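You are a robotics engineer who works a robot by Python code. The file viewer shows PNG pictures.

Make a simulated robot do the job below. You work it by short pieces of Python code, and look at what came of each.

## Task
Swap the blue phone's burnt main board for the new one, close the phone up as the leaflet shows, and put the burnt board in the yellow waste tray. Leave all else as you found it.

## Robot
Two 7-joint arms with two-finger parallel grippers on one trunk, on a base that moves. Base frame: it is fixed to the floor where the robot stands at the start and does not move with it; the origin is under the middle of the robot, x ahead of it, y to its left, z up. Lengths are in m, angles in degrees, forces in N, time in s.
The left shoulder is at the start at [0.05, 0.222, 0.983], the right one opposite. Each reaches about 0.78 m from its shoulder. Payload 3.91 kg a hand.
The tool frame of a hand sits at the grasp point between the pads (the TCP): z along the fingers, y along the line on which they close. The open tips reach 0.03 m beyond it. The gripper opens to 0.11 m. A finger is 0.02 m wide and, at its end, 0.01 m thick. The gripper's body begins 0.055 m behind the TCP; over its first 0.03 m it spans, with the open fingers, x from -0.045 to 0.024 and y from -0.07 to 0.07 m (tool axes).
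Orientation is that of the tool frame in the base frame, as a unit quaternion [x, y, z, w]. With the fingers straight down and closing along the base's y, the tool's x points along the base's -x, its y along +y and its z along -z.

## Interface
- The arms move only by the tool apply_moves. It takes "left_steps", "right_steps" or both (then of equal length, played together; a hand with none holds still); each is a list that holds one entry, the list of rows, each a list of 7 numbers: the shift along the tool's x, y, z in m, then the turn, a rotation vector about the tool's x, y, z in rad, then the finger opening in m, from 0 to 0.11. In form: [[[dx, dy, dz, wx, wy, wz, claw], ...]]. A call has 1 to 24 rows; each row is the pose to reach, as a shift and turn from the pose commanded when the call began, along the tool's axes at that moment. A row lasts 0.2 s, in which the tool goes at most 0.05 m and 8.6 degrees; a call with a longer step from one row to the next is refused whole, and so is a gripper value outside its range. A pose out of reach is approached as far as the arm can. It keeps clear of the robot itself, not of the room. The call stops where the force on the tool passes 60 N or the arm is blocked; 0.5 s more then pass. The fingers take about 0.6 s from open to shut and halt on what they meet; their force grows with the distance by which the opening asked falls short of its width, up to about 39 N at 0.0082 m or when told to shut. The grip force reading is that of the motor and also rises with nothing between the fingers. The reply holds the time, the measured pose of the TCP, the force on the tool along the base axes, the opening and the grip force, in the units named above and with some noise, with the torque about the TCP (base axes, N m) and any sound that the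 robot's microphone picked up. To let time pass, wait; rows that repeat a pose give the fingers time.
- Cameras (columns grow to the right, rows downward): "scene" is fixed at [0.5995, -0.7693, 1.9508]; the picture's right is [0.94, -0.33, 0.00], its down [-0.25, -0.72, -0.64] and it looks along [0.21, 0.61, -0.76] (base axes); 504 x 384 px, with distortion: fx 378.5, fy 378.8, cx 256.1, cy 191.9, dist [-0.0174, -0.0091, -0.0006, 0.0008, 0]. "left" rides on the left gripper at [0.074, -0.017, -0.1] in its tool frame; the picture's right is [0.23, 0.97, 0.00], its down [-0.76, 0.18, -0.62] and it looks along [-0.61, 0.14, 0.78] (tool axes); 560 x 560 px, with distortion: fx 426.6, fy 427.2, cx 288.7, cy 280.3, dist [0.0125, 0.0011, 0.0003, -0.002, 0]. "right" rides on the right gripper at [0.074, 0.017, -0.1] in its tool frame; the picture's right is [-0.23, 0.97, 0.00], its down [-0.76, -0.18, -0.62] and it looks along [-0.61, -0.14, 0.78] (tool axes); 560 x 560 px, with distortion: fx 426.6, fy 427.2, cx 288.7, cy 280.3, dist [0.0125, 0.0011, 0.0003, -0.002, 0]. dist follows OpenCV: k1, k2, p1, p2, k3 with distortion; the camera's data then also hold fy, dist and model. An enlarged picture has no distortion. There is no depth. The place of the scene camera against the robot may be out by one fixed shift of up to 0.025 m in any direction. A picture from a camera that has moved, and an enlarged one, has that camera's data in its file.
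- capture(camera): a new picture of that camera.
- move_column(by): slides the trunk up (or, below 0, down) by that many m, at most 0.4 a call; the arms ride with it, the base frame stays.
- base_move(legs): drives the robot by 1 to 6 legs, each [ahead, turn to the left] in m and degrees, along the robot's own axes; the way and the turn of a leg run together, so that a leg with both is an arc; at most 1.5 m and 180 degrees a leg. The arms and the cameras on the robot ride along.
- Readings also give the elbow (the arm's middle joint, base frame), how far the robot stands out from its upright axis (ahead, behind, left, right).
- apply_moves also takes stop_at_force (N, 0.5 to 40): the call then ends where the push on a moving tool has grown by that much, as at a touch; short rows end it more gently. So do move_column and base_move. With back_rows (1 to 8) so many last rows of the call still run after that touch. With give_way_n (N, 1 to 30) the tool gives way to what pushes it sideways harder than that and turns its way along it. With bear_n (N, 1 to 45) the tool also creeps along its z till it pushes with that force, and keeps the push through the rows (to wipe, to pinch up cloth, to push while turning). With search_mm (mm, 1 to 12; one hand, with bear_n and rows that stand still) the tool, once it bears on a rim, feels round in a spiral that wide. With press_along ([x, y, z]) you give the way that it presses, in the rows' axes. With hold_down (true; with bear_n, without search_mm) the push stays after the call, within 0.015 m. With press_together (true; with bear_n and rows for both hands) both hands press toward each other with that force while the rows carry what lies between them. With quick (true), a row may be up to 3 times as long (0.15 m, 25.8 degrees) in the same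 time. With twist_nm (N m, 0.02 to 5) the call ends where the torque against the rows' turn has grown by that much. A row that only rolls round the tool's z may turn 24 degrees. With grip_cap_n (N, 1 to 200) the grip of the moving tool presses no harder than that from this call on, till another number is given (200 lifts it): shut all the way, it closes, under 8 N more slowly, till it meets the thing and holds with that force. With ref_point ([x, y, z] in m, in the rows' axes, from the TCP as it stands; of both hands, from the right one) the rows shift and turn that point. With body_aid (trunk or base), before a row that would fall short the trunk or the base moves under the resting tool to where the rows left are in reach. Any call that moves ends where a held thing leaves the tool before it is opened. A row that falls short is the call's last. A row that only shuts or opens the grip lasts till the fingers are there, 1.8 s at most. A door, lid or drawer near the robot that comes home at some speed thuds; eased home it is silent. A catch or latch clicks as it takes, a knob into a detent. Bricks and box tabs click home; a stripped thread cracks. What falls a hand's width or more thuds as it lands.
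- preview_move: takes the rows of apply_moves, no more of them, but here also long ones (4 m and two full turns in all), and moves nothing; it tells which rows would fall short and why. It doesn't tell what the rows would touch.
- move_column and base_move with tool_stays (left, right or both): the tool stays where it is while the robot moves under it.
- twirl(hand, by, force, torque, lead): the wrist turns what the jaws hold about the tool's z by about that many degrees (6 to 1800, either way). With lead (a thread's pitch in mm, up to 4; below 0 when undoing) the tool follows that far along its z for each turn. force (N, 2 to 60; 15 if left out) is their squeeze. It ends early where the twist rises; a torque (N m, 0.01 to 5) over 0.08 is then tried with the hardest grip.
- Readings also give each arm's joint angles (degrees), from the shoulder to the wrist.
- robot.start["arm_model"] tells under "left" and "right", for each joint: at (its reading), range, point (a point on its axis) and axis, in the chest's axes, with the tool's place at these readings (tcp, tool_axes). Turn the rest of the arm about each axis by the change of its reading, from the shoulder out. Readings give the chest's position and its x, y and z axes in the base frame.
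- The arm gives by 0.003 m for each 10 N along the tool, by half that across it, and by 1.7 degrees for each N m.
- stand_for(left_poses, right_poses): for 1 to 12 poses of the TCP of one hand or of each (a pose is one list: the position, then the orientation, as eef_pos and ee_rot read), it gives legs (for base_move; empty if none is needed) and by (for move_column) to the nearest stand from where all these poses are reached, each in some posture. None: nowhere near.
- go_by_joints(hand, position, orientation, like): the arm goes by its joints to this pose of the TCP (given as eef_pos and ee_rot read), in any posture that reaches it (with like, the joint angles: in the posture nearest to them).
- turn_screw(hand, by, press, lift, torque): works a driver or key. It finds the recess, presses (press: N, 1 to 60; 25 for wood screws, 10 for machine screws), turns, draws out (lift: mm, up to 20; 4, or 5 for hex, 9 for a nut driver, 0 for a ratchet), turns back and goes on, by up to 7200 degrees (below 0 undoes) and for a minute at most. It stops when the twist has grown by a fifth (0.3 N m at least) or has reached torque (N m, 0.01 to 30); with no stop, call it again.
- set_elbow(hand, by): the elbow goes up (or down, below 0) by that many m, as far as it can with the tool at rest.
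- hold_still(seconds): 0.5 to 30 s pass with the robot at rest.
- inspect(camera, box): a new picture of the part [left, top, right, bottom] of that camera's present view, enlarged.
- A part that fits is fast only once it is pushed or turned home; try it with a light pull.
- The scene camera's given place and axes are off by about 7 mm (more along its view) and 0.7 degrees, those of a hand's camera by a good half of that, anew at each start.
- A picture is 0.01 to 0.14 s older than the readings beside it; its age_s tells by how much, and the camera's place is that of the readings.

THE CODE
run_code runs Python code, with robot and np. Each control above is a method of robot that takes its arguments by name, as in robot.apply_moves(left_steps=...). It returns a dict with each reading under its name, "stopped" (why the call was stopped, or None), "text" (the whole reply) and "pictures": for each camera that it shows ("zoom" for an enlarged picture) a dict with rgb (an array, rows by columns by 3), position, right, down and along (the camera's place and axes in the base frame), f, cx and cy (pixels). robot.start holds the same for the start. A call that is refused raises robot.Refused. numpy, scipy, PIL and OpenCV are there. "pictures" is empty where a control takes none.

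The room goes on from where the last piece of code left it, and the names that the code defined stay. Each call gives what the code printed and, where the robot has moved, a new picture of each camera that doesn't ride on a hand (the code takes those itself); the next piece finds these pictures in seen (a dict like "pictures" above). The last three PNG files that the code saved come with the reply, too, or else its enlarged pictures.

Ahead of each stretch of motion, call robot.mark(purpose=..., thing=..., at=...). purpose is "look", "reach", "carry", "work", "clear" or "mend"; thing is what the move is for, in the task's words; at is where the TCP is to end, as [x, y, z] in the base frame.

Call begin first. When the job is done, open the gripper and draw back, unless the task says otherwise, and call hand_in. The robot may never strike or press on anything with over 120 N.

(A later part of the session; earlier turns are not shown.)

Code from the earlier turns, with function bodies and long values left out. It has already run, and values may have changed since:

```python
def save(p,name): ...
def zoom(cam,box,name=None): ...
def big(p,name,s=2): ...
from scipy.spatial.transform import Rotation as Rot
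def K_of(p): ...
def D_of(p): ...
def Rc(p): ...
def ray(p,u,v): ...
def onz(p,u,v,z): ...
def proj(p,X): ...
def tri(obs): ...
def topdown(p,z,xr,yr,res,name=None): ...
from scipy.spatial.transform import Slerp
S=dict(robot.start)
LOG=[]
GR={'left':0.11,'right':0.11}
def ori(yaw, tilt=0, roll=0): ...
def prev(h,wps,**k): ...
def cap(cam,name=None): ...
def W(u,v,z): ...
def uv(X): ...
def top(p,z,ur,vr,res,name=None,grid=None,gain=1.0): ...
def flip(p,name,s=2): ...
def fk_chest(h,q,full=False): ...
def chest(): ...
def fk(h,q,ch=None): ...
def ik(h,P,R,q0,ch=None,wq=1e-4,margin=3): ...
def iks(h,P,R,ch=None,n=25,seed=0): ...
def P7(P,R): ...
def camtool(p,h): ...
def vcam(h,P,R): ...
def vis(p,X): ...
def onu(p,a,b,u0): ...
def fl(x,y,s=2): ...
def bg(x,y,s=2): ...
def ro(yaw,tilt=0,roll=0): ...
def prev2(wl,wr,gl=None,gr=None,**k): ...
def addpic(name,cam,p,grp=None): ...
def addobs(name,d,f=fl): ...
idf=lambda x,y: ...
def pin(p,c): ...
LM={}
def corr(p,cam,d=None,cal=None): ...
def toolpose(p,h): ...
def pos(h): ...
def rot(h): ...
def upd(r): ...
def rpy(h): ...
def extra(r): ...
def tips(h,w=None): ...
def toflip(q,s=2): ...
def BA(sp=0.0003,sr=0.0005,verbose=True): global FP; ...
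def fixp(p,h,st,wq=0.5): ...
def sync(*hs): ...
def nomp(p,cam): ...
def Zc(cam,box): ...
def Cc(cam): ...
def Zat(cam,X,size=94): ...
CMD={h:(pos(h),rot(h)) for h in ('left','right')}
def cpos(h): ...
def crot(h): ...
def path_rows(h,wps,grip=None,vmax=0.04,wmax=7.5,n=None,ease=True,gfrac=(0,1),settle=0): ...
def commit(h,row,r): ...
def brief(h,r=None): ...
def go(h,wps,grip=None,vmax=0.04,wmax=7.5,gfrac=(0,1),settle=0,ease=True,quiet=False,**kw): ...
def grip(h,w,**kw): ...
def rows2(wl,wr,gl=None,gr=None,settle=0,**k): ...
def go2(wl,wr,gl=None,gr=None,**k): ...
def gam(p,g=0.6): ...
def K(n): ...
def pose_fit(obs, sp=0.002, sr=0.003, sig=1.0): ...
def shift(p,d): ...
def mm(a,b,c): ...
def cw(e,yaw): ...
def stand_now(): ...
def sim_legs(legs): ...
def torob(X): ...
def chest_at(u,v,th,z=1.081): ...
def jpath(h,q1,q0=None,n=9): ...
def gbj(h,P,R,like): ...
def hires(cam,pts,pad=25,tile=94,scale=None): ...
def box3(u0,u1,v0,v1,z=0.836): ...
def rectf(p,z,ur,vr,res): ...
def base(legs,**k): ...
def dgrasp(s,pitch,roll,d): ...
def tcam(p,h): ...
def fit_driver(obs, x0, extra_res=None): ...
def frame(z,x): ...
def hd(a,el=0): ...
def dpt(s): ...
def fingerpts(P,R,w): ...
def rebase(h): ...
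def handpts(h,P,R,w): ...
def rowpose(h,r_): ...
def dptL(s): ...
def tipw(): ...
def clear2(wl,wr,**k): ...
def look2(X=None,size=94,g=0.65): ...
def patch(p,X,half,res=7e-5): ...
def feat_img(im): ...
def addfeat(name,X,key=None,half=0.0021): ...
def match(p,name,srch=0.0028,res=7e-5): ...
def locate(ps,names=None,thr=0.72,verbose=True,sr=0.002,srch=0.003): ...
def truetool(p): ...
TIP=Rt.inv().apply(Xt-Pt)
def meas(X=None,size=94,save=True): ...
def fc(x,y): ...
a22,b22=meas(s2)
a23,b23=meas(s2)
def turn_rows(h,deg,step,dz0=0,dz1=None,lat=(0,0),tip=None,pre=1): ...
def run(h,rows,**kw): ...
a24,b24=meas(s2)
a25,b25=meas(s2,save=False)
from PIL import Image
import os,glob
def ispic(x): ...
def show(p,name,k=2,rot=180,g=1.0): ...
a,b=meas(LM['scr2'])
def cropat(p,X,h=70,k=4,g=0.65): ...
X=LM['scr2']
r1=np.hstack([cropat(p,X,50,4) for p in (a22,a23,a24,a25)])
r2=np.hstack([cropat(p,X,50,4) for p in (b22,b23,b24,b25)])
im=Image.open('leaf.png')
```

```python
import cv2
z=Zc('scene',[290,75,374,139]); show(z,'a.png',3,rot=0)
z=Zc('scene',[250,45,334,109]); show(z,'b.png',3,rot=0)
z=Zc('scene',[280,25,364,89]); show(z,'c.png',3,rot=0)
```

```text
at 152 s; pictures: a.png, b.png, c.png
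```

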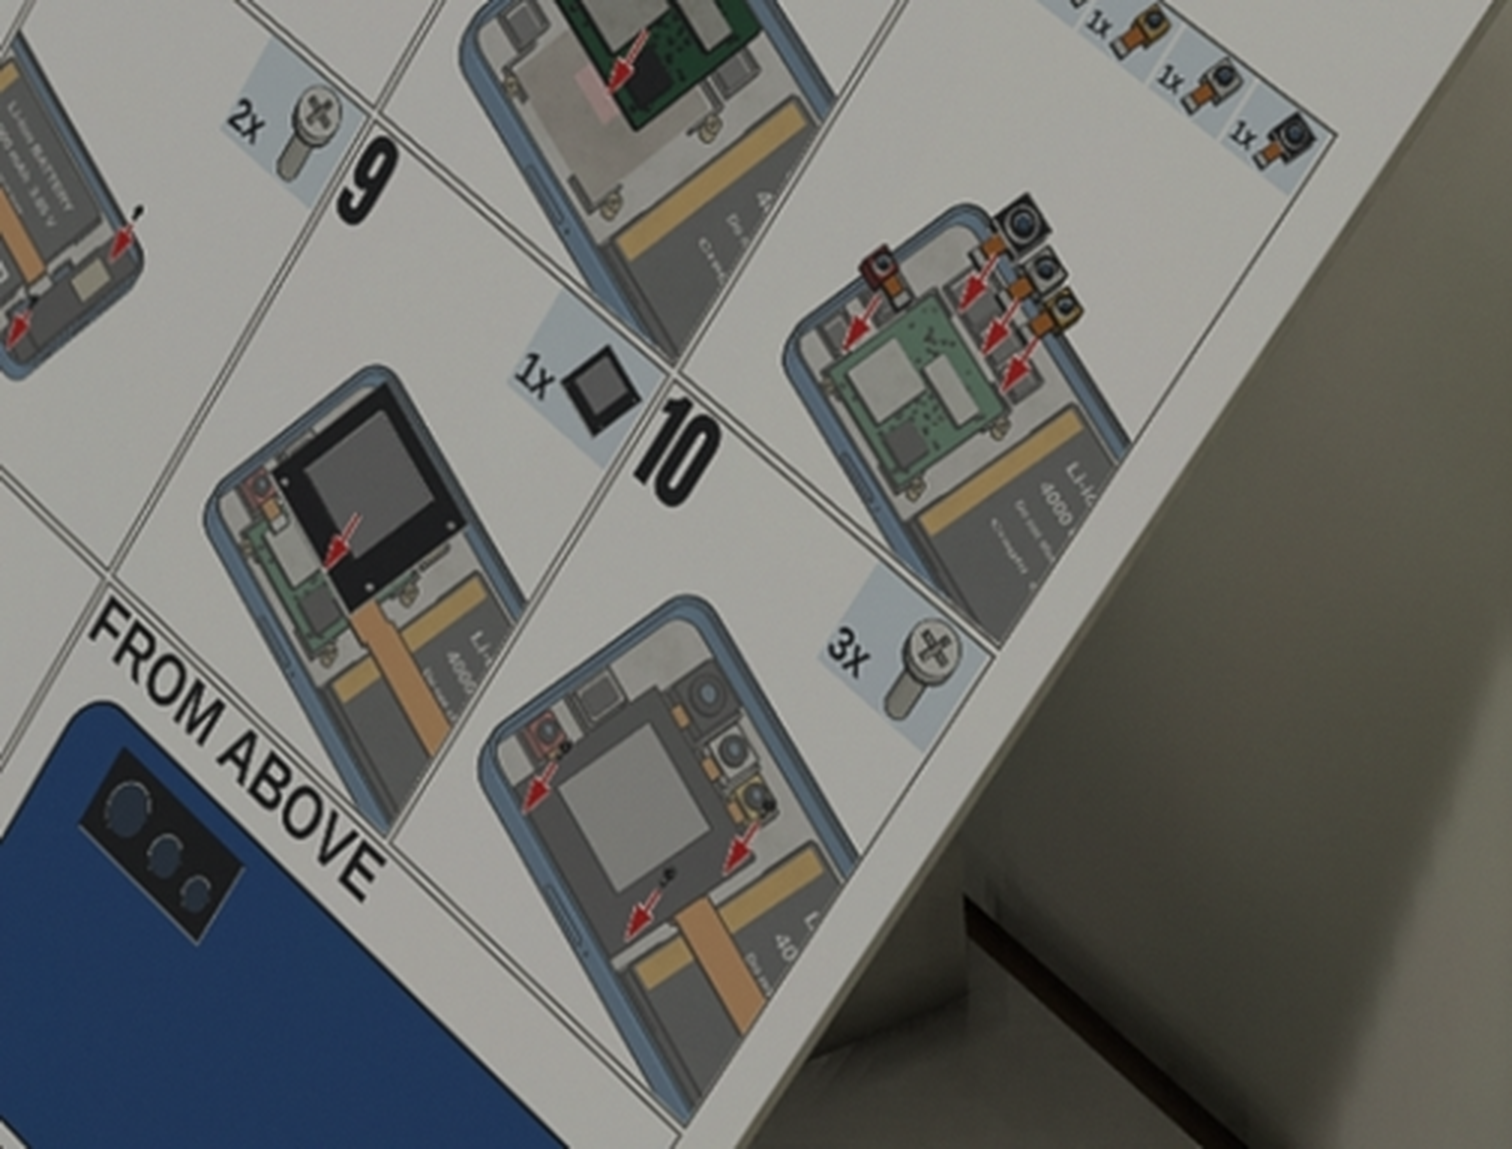

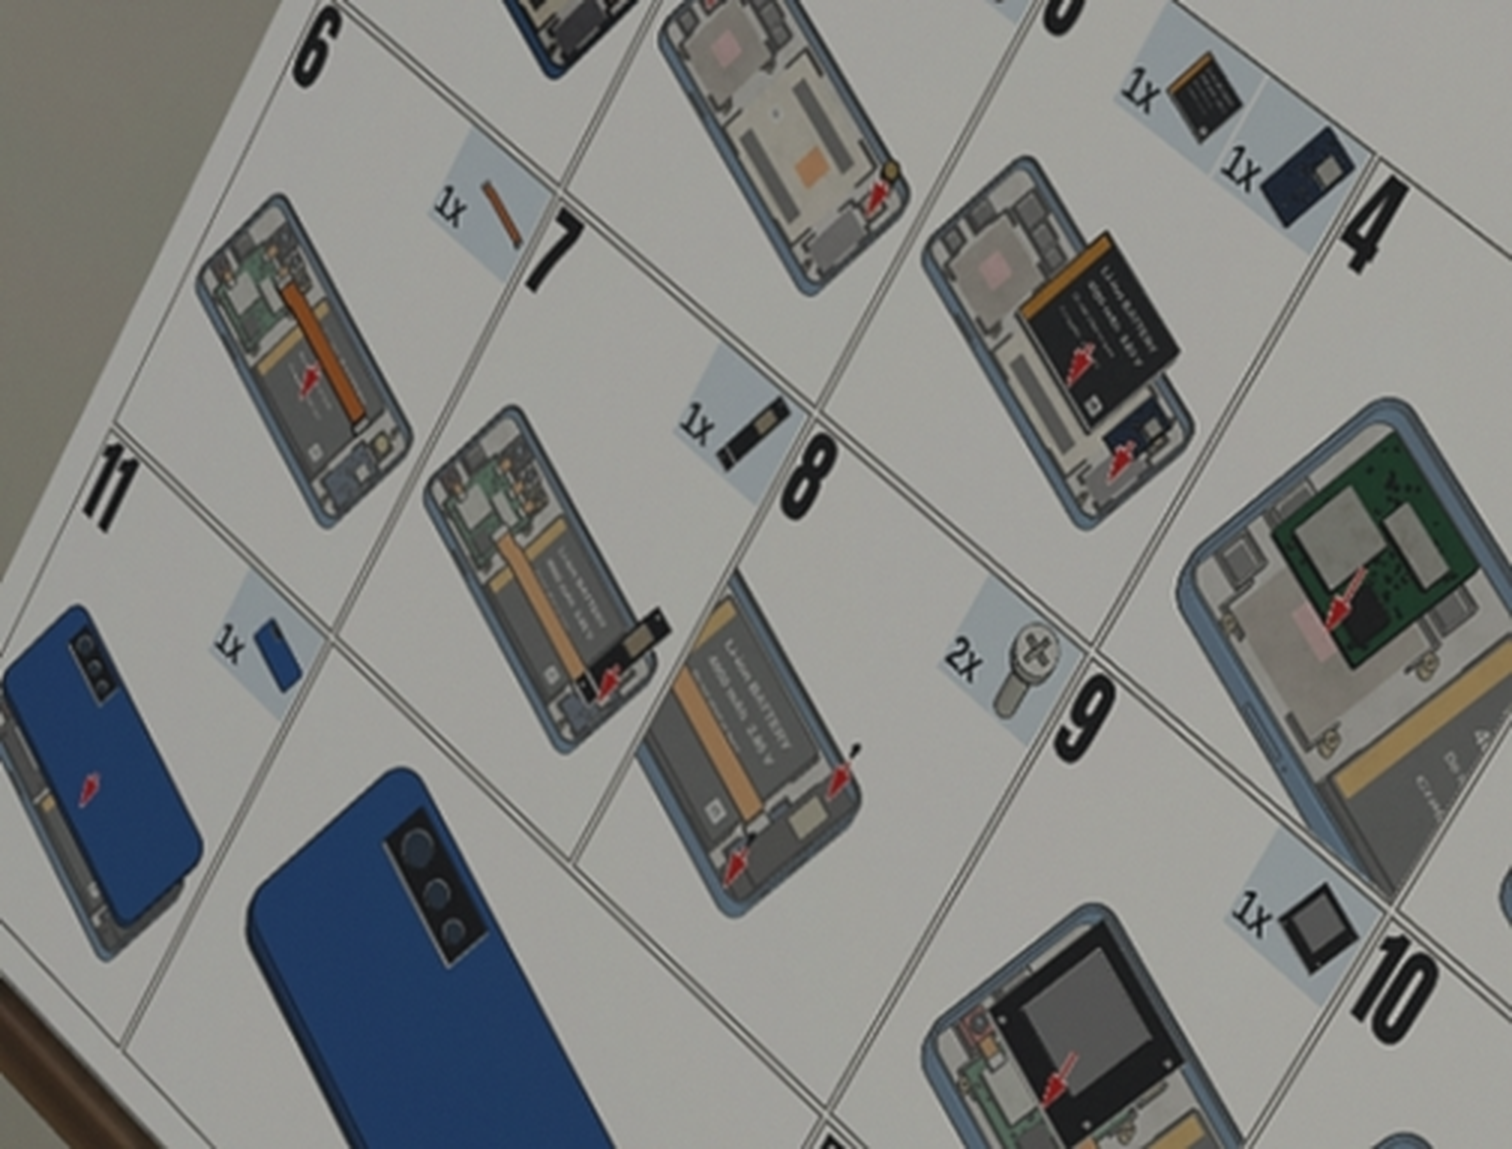

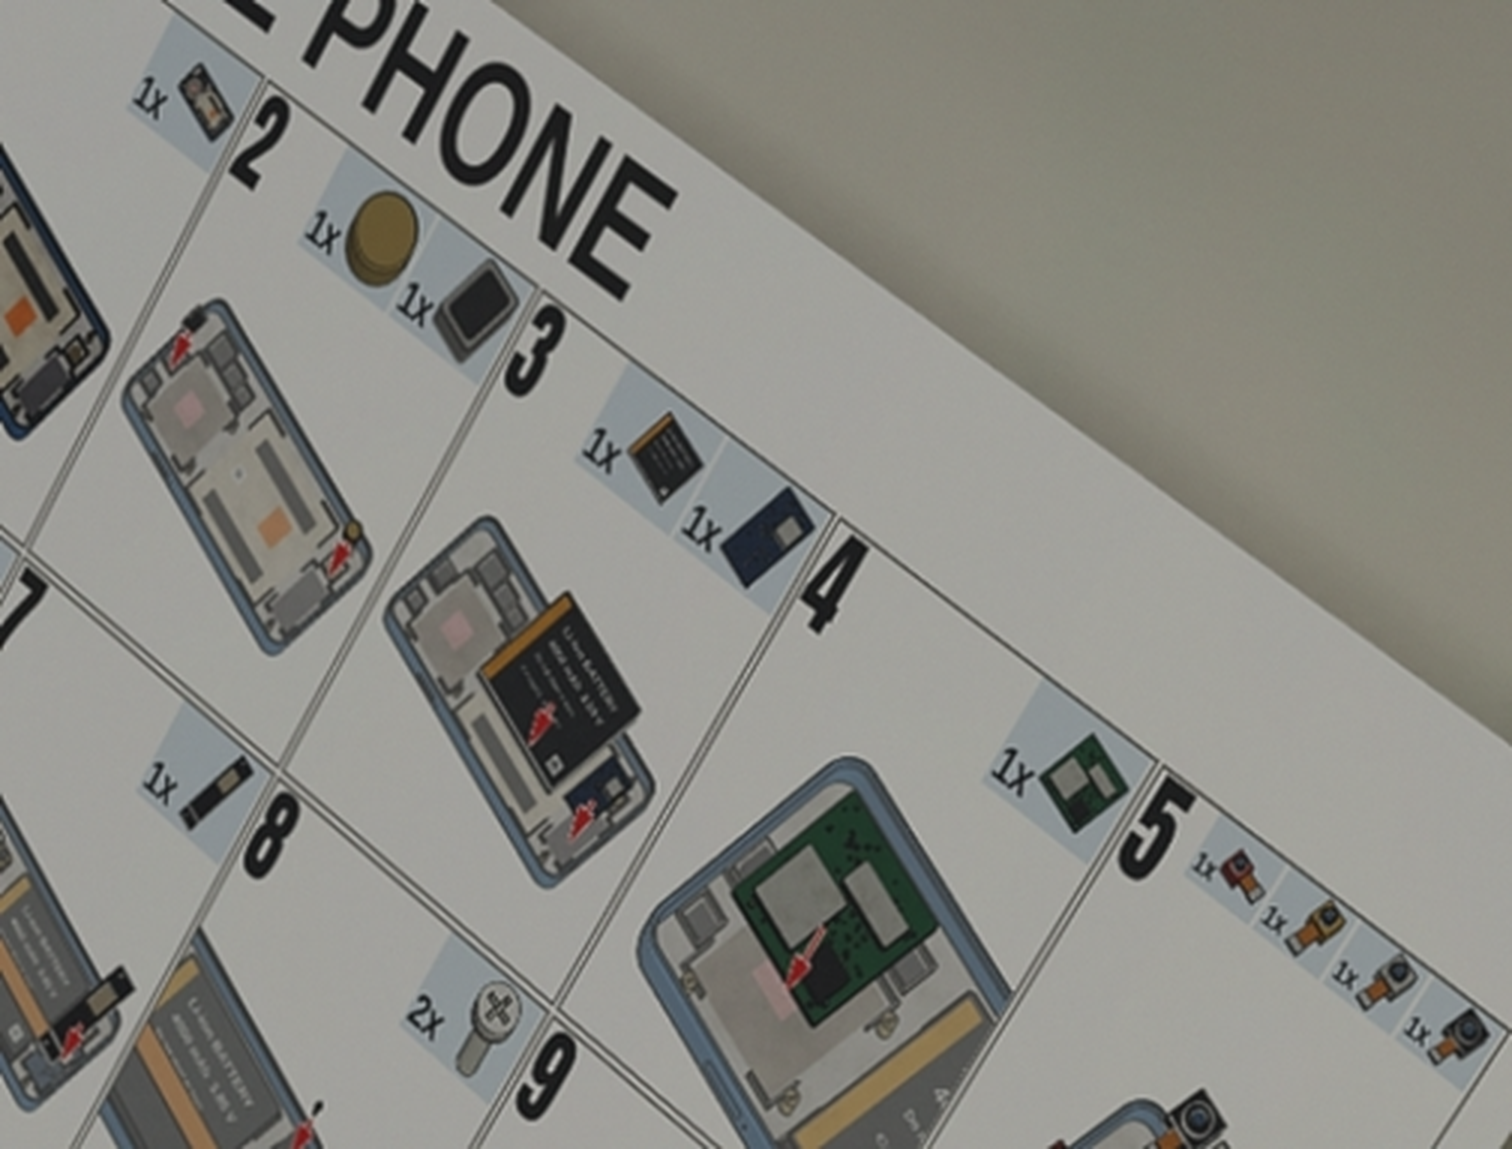

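```python
P,R=truetool(b)
print(uv(P),uv(cpos('right')),uv(pos('right')),(crot('right').inv()*R).as_rotvec()*57.3,(crot('right').inv()*rot('right')).as_rotvec()*57.3)
print(uv(R.apply([0,0,1])))
```

```text
[0.7558 0.0335 0.9397] [0.7553 0.0345 0.9391] [0.7553 0.0345 0.9391] [ 0.0483  0.038  -0.1257] [0. 0. 0.]
[-0.0046 -0.0101 -0.9999]
at 152 s; pictures: none, as the robot has not moved
```

```python
def tipmove(d,R=None,h='right'):
    p0,r0=CMD[h]; R=r0 if R is None else R
    return (p0+r0.apply(TIP)+d-R.apply(TIP),R)
wp=tipmove(mm(-1.26,2.25,-1.2),ro(-25))
clear2([(cpos('left'),crot('left'))],[wp])
robot.mark(purpose='reach',thing='shield screw',at=[float(x) for x in wp[0]])
rows=[]; p0,r0=CMD['right']; T0=p0+r0.apply(TIP); sl=Slerp([0,1],Rot.concatenate([r0,wp[1]])); N=11
for i in range(1,N+1):
    a_=i/N; R=sl(a_); P=T0+mm(-1.26,2.25,-1.2)*a_-R.apply(TIP)
    rows.append([float(x) for x in np.r_[r0.inv().apply(P-p0),(r0.inv()*R).as_rotvec(),GR['right']]])
run('right',rows)
a,b=meas(LM['scr2'])
```

```text
[(0.038, 0.87), (0.036, 0.87), (0.036, 0.87), (0.037, 0.87), (0.038, 0.87), (0.042, 0.87), (0.04, 0.87), (0.033, 0.87), (0.032, 0.87), (0.032, 0.87), (0.032, 0.87), (0.034, 0.87)]
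right t 154.2 uvz [0.7529 0.0369 0.939 ] err [0.8 0.6 1.1] ytr [-25.09  -0.05  -0.45] F [-1.7 -1.3 -0.6] w 0.0097 ff 39.2 J [ 95  -4 -88  67 -85  93 -47] stop None
  M [-0.03, -0.01, -0.01]
loc 21 d [ 0.28  0.58 -0.16] [-0.04  0.03  0.01] rms 0.038 []
loc 14 d [-0.3  -1.45  0.85] [0.23 0.03 0.07] rms 0.162 ['y2', 'y2']
tip-target (right cam) [-0.4   0.5   2.54]
at 154 s; pictures: scene, a.png, b.png
```

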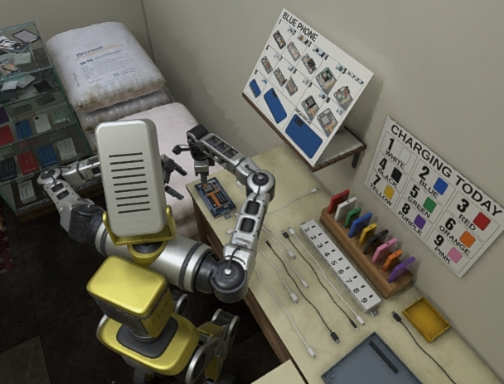

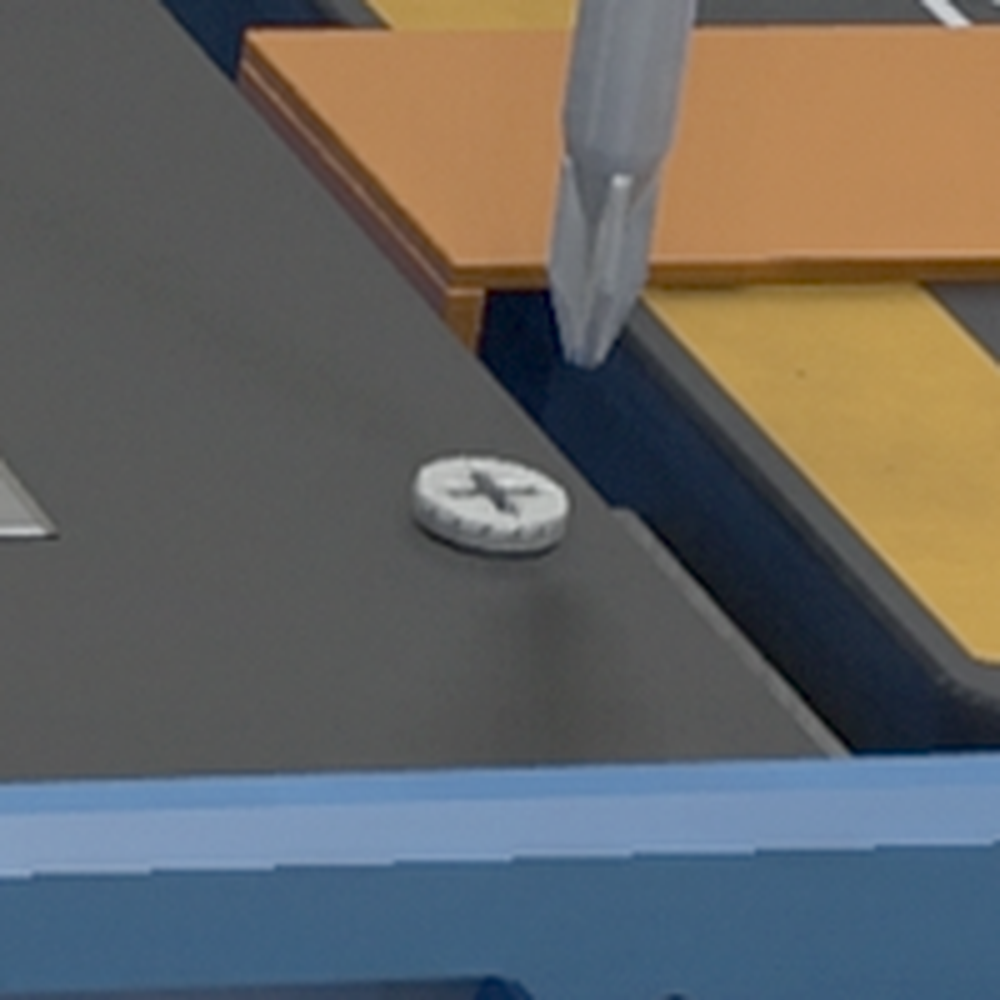

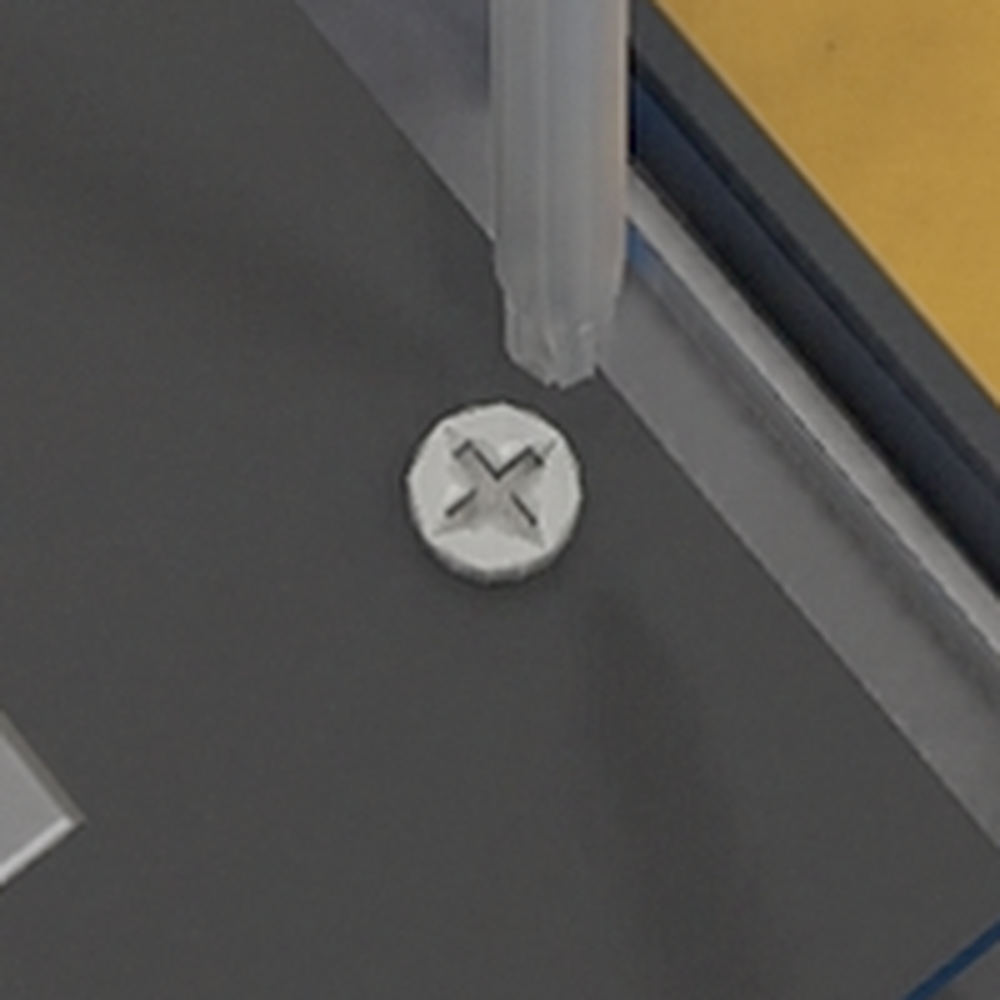

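```python
def c5(x,y): return (199.5-(x+0.5)/5+0.0, 199.5-(y+0.5)/5+0.0)
def tip2(a,b,pa,pb,X):
    r=tri([(a['crop'],*c5(*pa)),(b['crop'],*c5(*pb))]); 
    return r
try: print(tip2(a,b,(583,362),(560,368),LM['scr2']))
except Exception as e: print(e)
```

```text
(array([0.7356, 0.1685, 0.8401]), [0.0, 0.0])
at 154 s; pictures: none, as the robot has not moved
```

```python
Xt,_=tip2(a,b,(583,362),(560,368),LM['scr2'])
Xs,_=tip2(a,b,(492,492),(496,488),LM['scr2'])
print('tip-screw',(uv(Xt-Xs)*1000).round(2),'screw-LM',(uv(Xs-LM['scr2'])*1000).round(2))
P,R=truetool(b); print('TIP now',(R.inv().apply(Xt-P)*1000).round(2),TIP*1000)
print(uv(a['position']),uv(b['position']))
```

```text
tip-screw [ 0.16 -1.45  2.48] screw-LM [ 0.07 -0.02  0.03]
TIP now [-2.   -0.61 99.61] [-0.6051  0.9128 99.5795]
[0.5599 0.1305 0.9313] [0.6909 0.0852 1.0394]
at 154 s; pictures: none, as the robot has not moved
```

```python
TIP=R.inv().apply(Xt-P)
def nudge(d,h='right',n=2,settle=1,**kw):
    p0,r0=CMD[h]; rows=[[float(x) for x in np.r_[r0.inv().apply(d*i/n),0,0,0,GR[h]]] for i in range(1,n+1)]
    return run(h,rows+[rows[-1]]*settle,**kw)
nudge(mm(-0.16,1.45,-2.0))
a,b=meas(LM['scr2'])
```

```text
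right t 154.9 uvz [0.7539 0.0369 0.9366] err [ 1.9 -0.8  0.7] ytr [-24.95  -0.08  -0.49] F [ 0.3 -0.8  0.1] w 0.0097 ff 39.1 J [ 95  -4 -88  67 -85  93 -47] stop None
  M [0.03, -0.01, -0.01]
loc 23 d [ 0.38  0.64 -0.21] [-0.06  0.02 -0.  ] rms 0.038 []
loc 14 d [-0.29 -0.72  0.88] [0.25 0.05 0.13] rms 0.167 ['y2', 'y2']
tip-target (right cam) [ 1.2  -0.61  0.1 ]
at 155 s; pictures: scene, a.png, b.png
```

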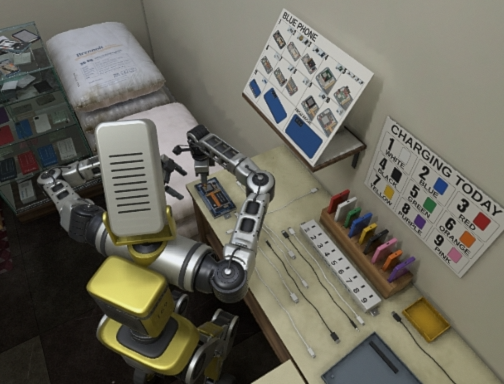

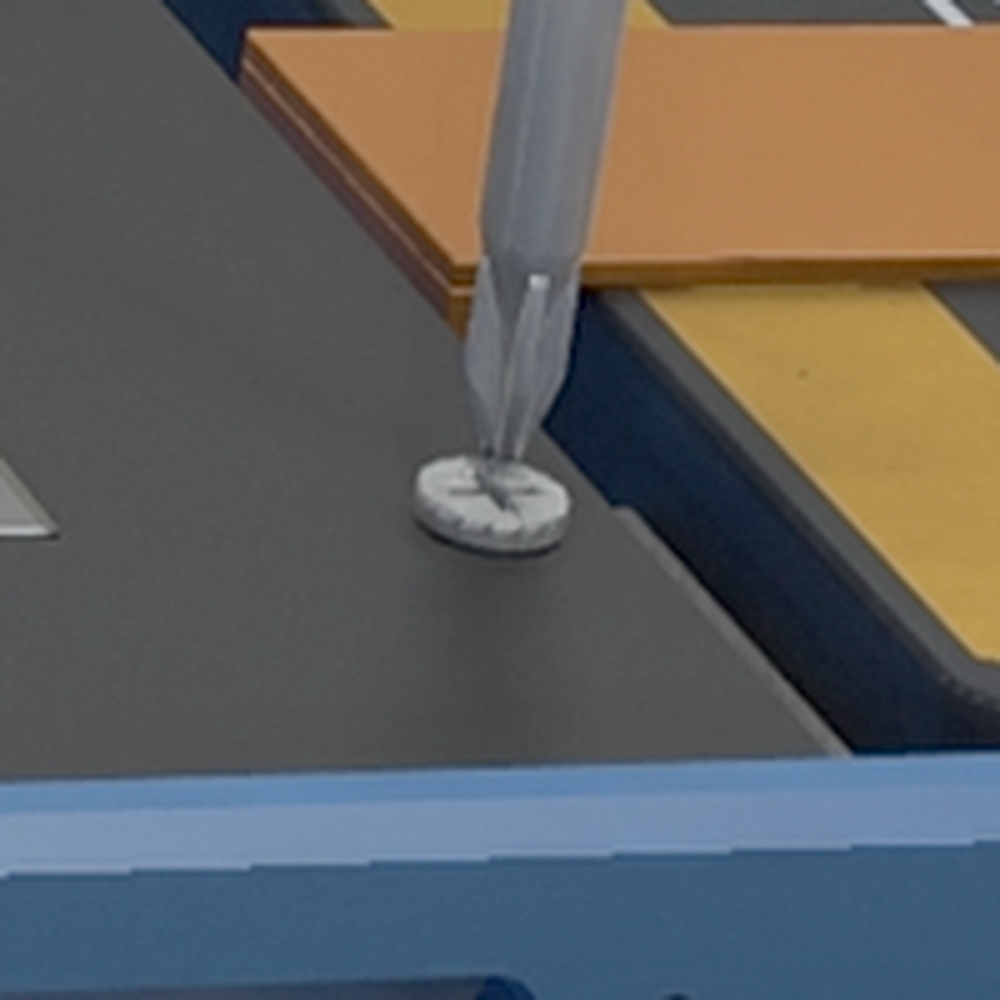

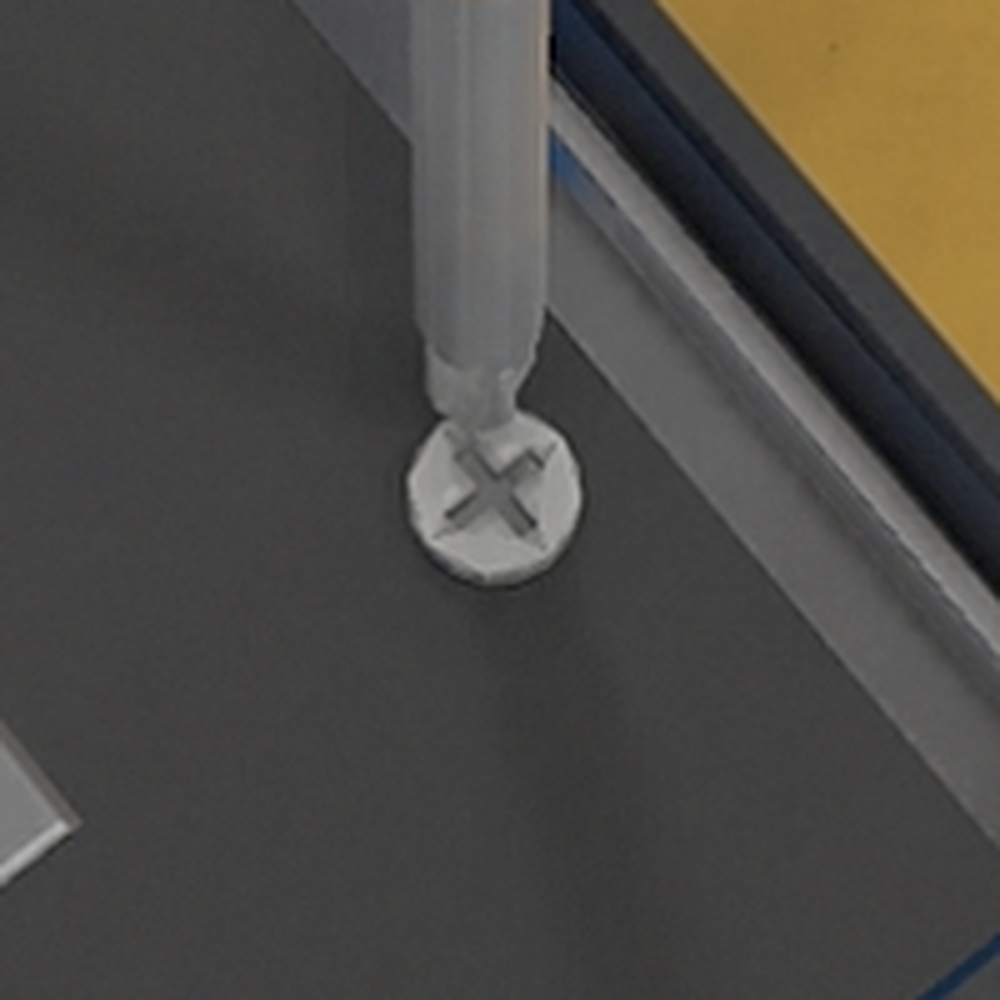

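```python
nudge(mm(-1.1,0.55,0.0))
a,b=meas(LM['scr2'])
```

```text
right t 155.6 uvz [0.751  0.0375 0.9351] err [ 0.1 -0.7 -0.8] ytr [-24.95  -0.09  -0.5 ] F [0.6 0.1 0.5] w 0.0097 ff 38.9 J [ 95  -4 -88  67 -85  93 -47] stop None
  M [0.0, 0.01, 0.0]
loc 24 d [ 0.36  0.58 -0.18] [-0.04  0.01  0.01] rms 0.035 []
loc 13 d [ 0.61 -0.77  1.99] [ 0.19 -0.03  0.13] rms 0.123 ['y2']
tip-target (right cam) [-0.62 -0.29 -0.15]
at 156 s; pictures: scene, a.png, b.png
```

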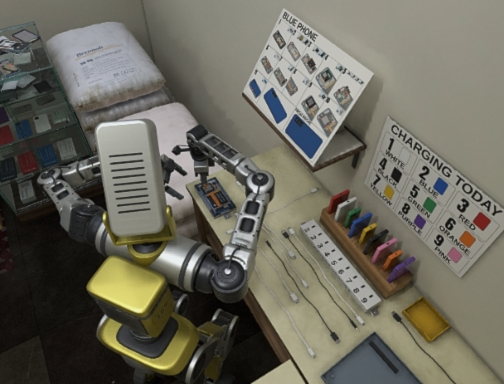

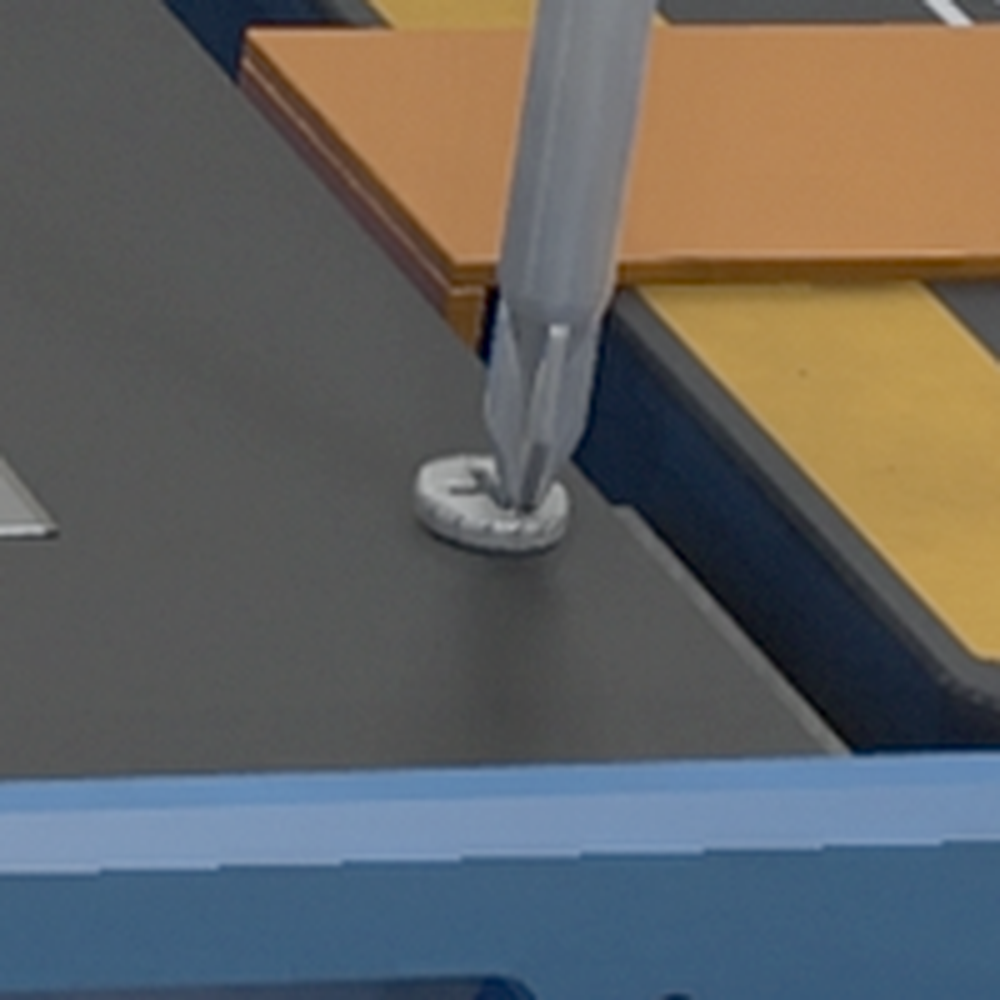

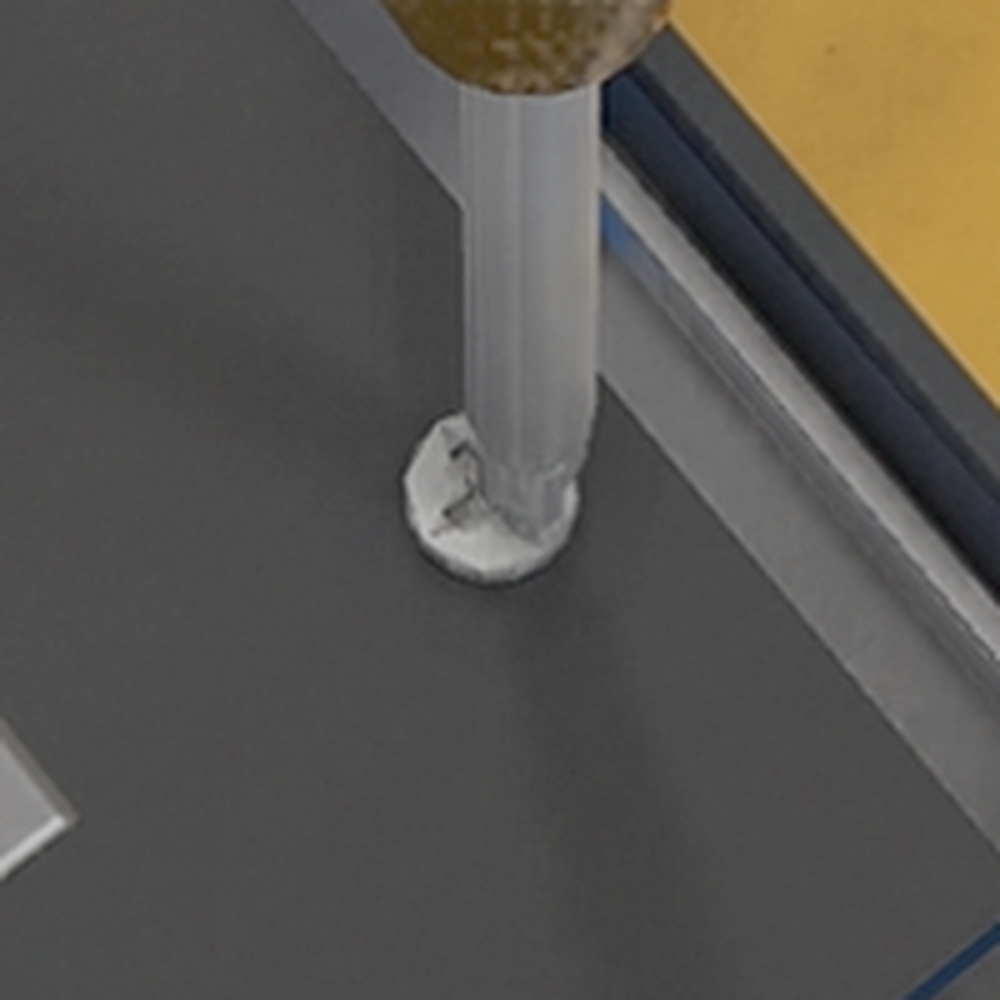

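```python
nudge(mm(0.45,0.27,-0.1),n=1,settle=1)
a,b=meas(LM['scr2'])
```

```text
right t 156.1 uvz [0.7509 0.0375 0.9351] err [-0.4 -1.  -0.7] ytr [-24.94  -0.1   -0.49] F [-0.3 -0.7  0. ] w 0.0097 ff 38.8 J [ 95  -4 -88  67 -85  93 -47] stop None
  M [0.02, 0.02, 0.01]
loc 24 d [ 0.27  0.6  -0.17] [-0.04  0.02  0.01] rms 0.035 []
loc 13 d [ 0.64 -0.84  2.  ] [ 0.2  -0.03  0.14] rms 0.122 ['y2']
tip-target (right cam) [-0.68 -0.27 -0.15]
at 156 s; pictures: scene, a.png, b.png
```

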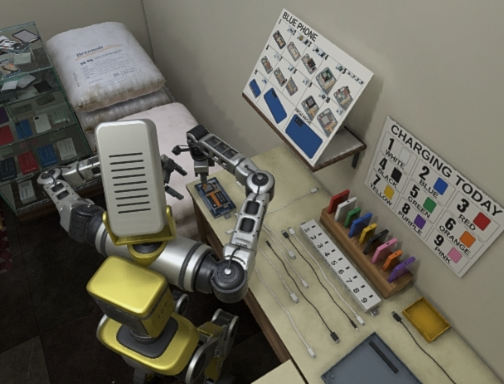

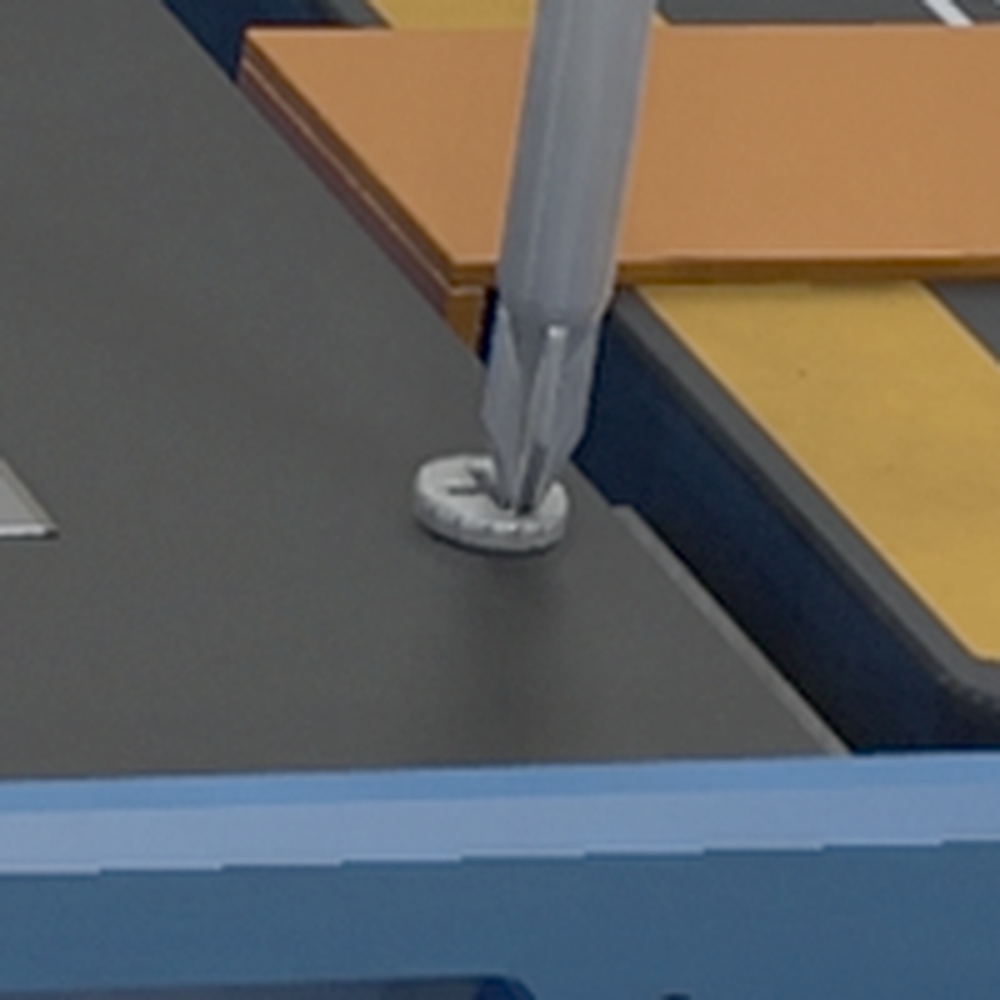

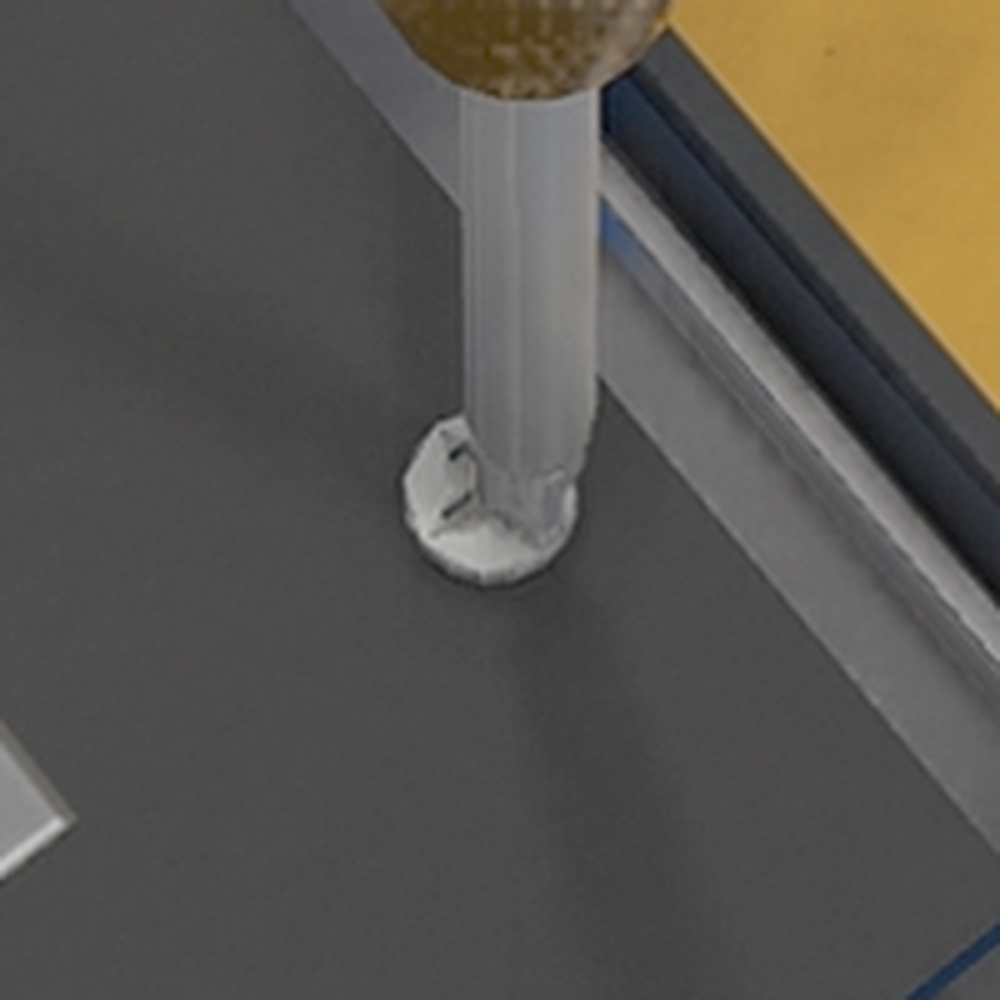

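```python
nudge(mm(0.55,0.35,0.0),n=1,settle=1)
a,b=meas(LM['scr2'])
```

```text
right t 156.6 uvz [0.753  0.0378 0.9365] err [ 1.1 -1.1  0.7] ytr [-24.98  -0.05  -0.5 ] F [-0.2 -0.5  0.8] w 0.0097 ff 38.6 J [ 95  -4 -88  67 -85  93 -47] stop None
  M [0.02, 0.06, -0.03]
loc 23 d [ 0.37  0.6  -0.21] [-0.06  0.02  0.  ] rms 0.035 []
loc 13 d [ 0.17 -0.7   0.67] [0.21 0.01 0.15] rms 0.126 ['y2']
tip-target (right cam) [ 0.85  0.1  -0.13]
at 157 s; pictures: scene, a.png, b.png
```

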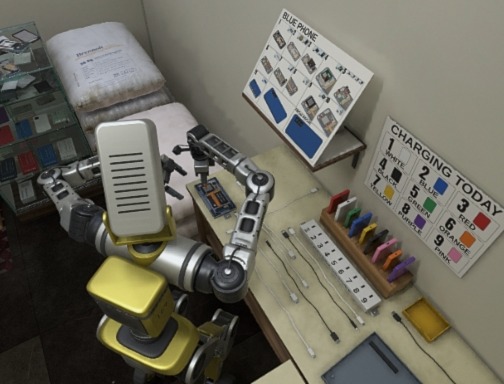

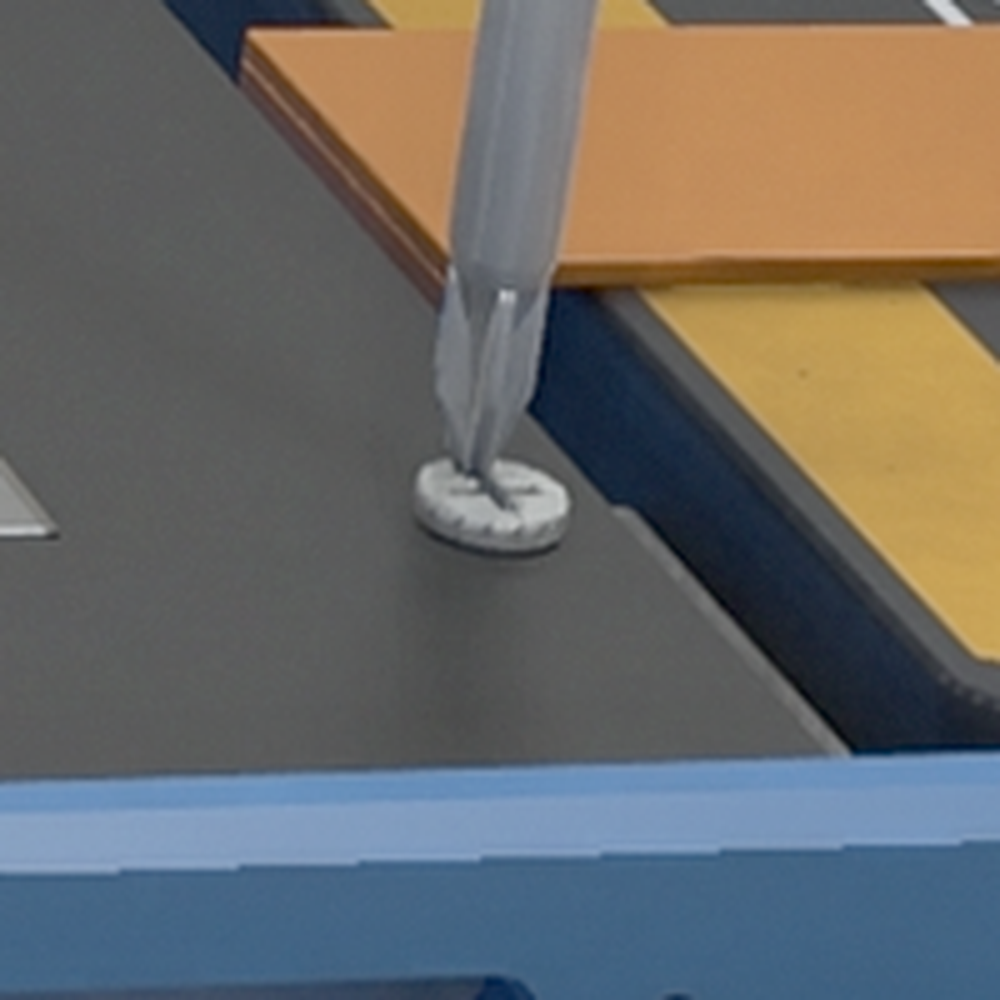

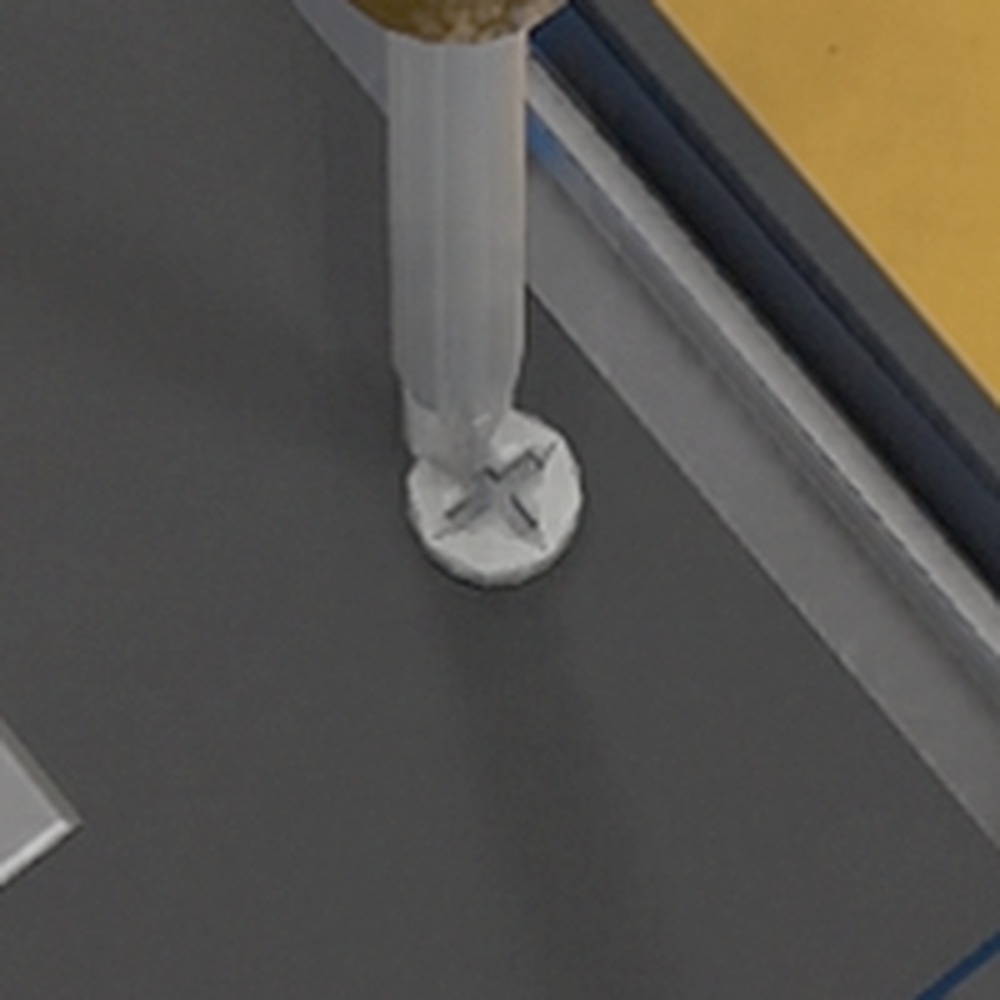

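```python
robot.mark(purpose='work',thing='shield screw',at=[float(x) for x in cpos('right')])
nudge(mm(-0.8,-0.1,-0.7),n=2,settle=2)
print(S.get('right_mean force'))
a,b=meas(LM['scr2'])
```

```text
right t 157.5 uvz [0.7517 0.0393 0.9365] err [0.6 0.5 1.4] ytr [-24.92   0.05  -0.53] F [ 0.4 -0.1  2.5] w 0.0097 ff 39.0 J [ 95  -4 -89  67 -86  93 -47] stop None
  > left_mean force: [0.08, -0.32, -0.07]
  > right_mean force: [0.35, -0.36, 2.75]
  M [0.0, -0.07, 0.0]
[0.35, -0.36, 2.75]
loc 24 d [ 0.4   0.67 -0.16] [-0.05  0.02  0.  ] rms 0.038 []
loc 13 d [-0.18 -1.59  0.66] [0.24 0.   0.1 ] rms 0.127 ['y2']
tip-target (right cam) [-0.59  0.71 -0.15]
at 158 s; pictures: scene, a.png, b.png
```

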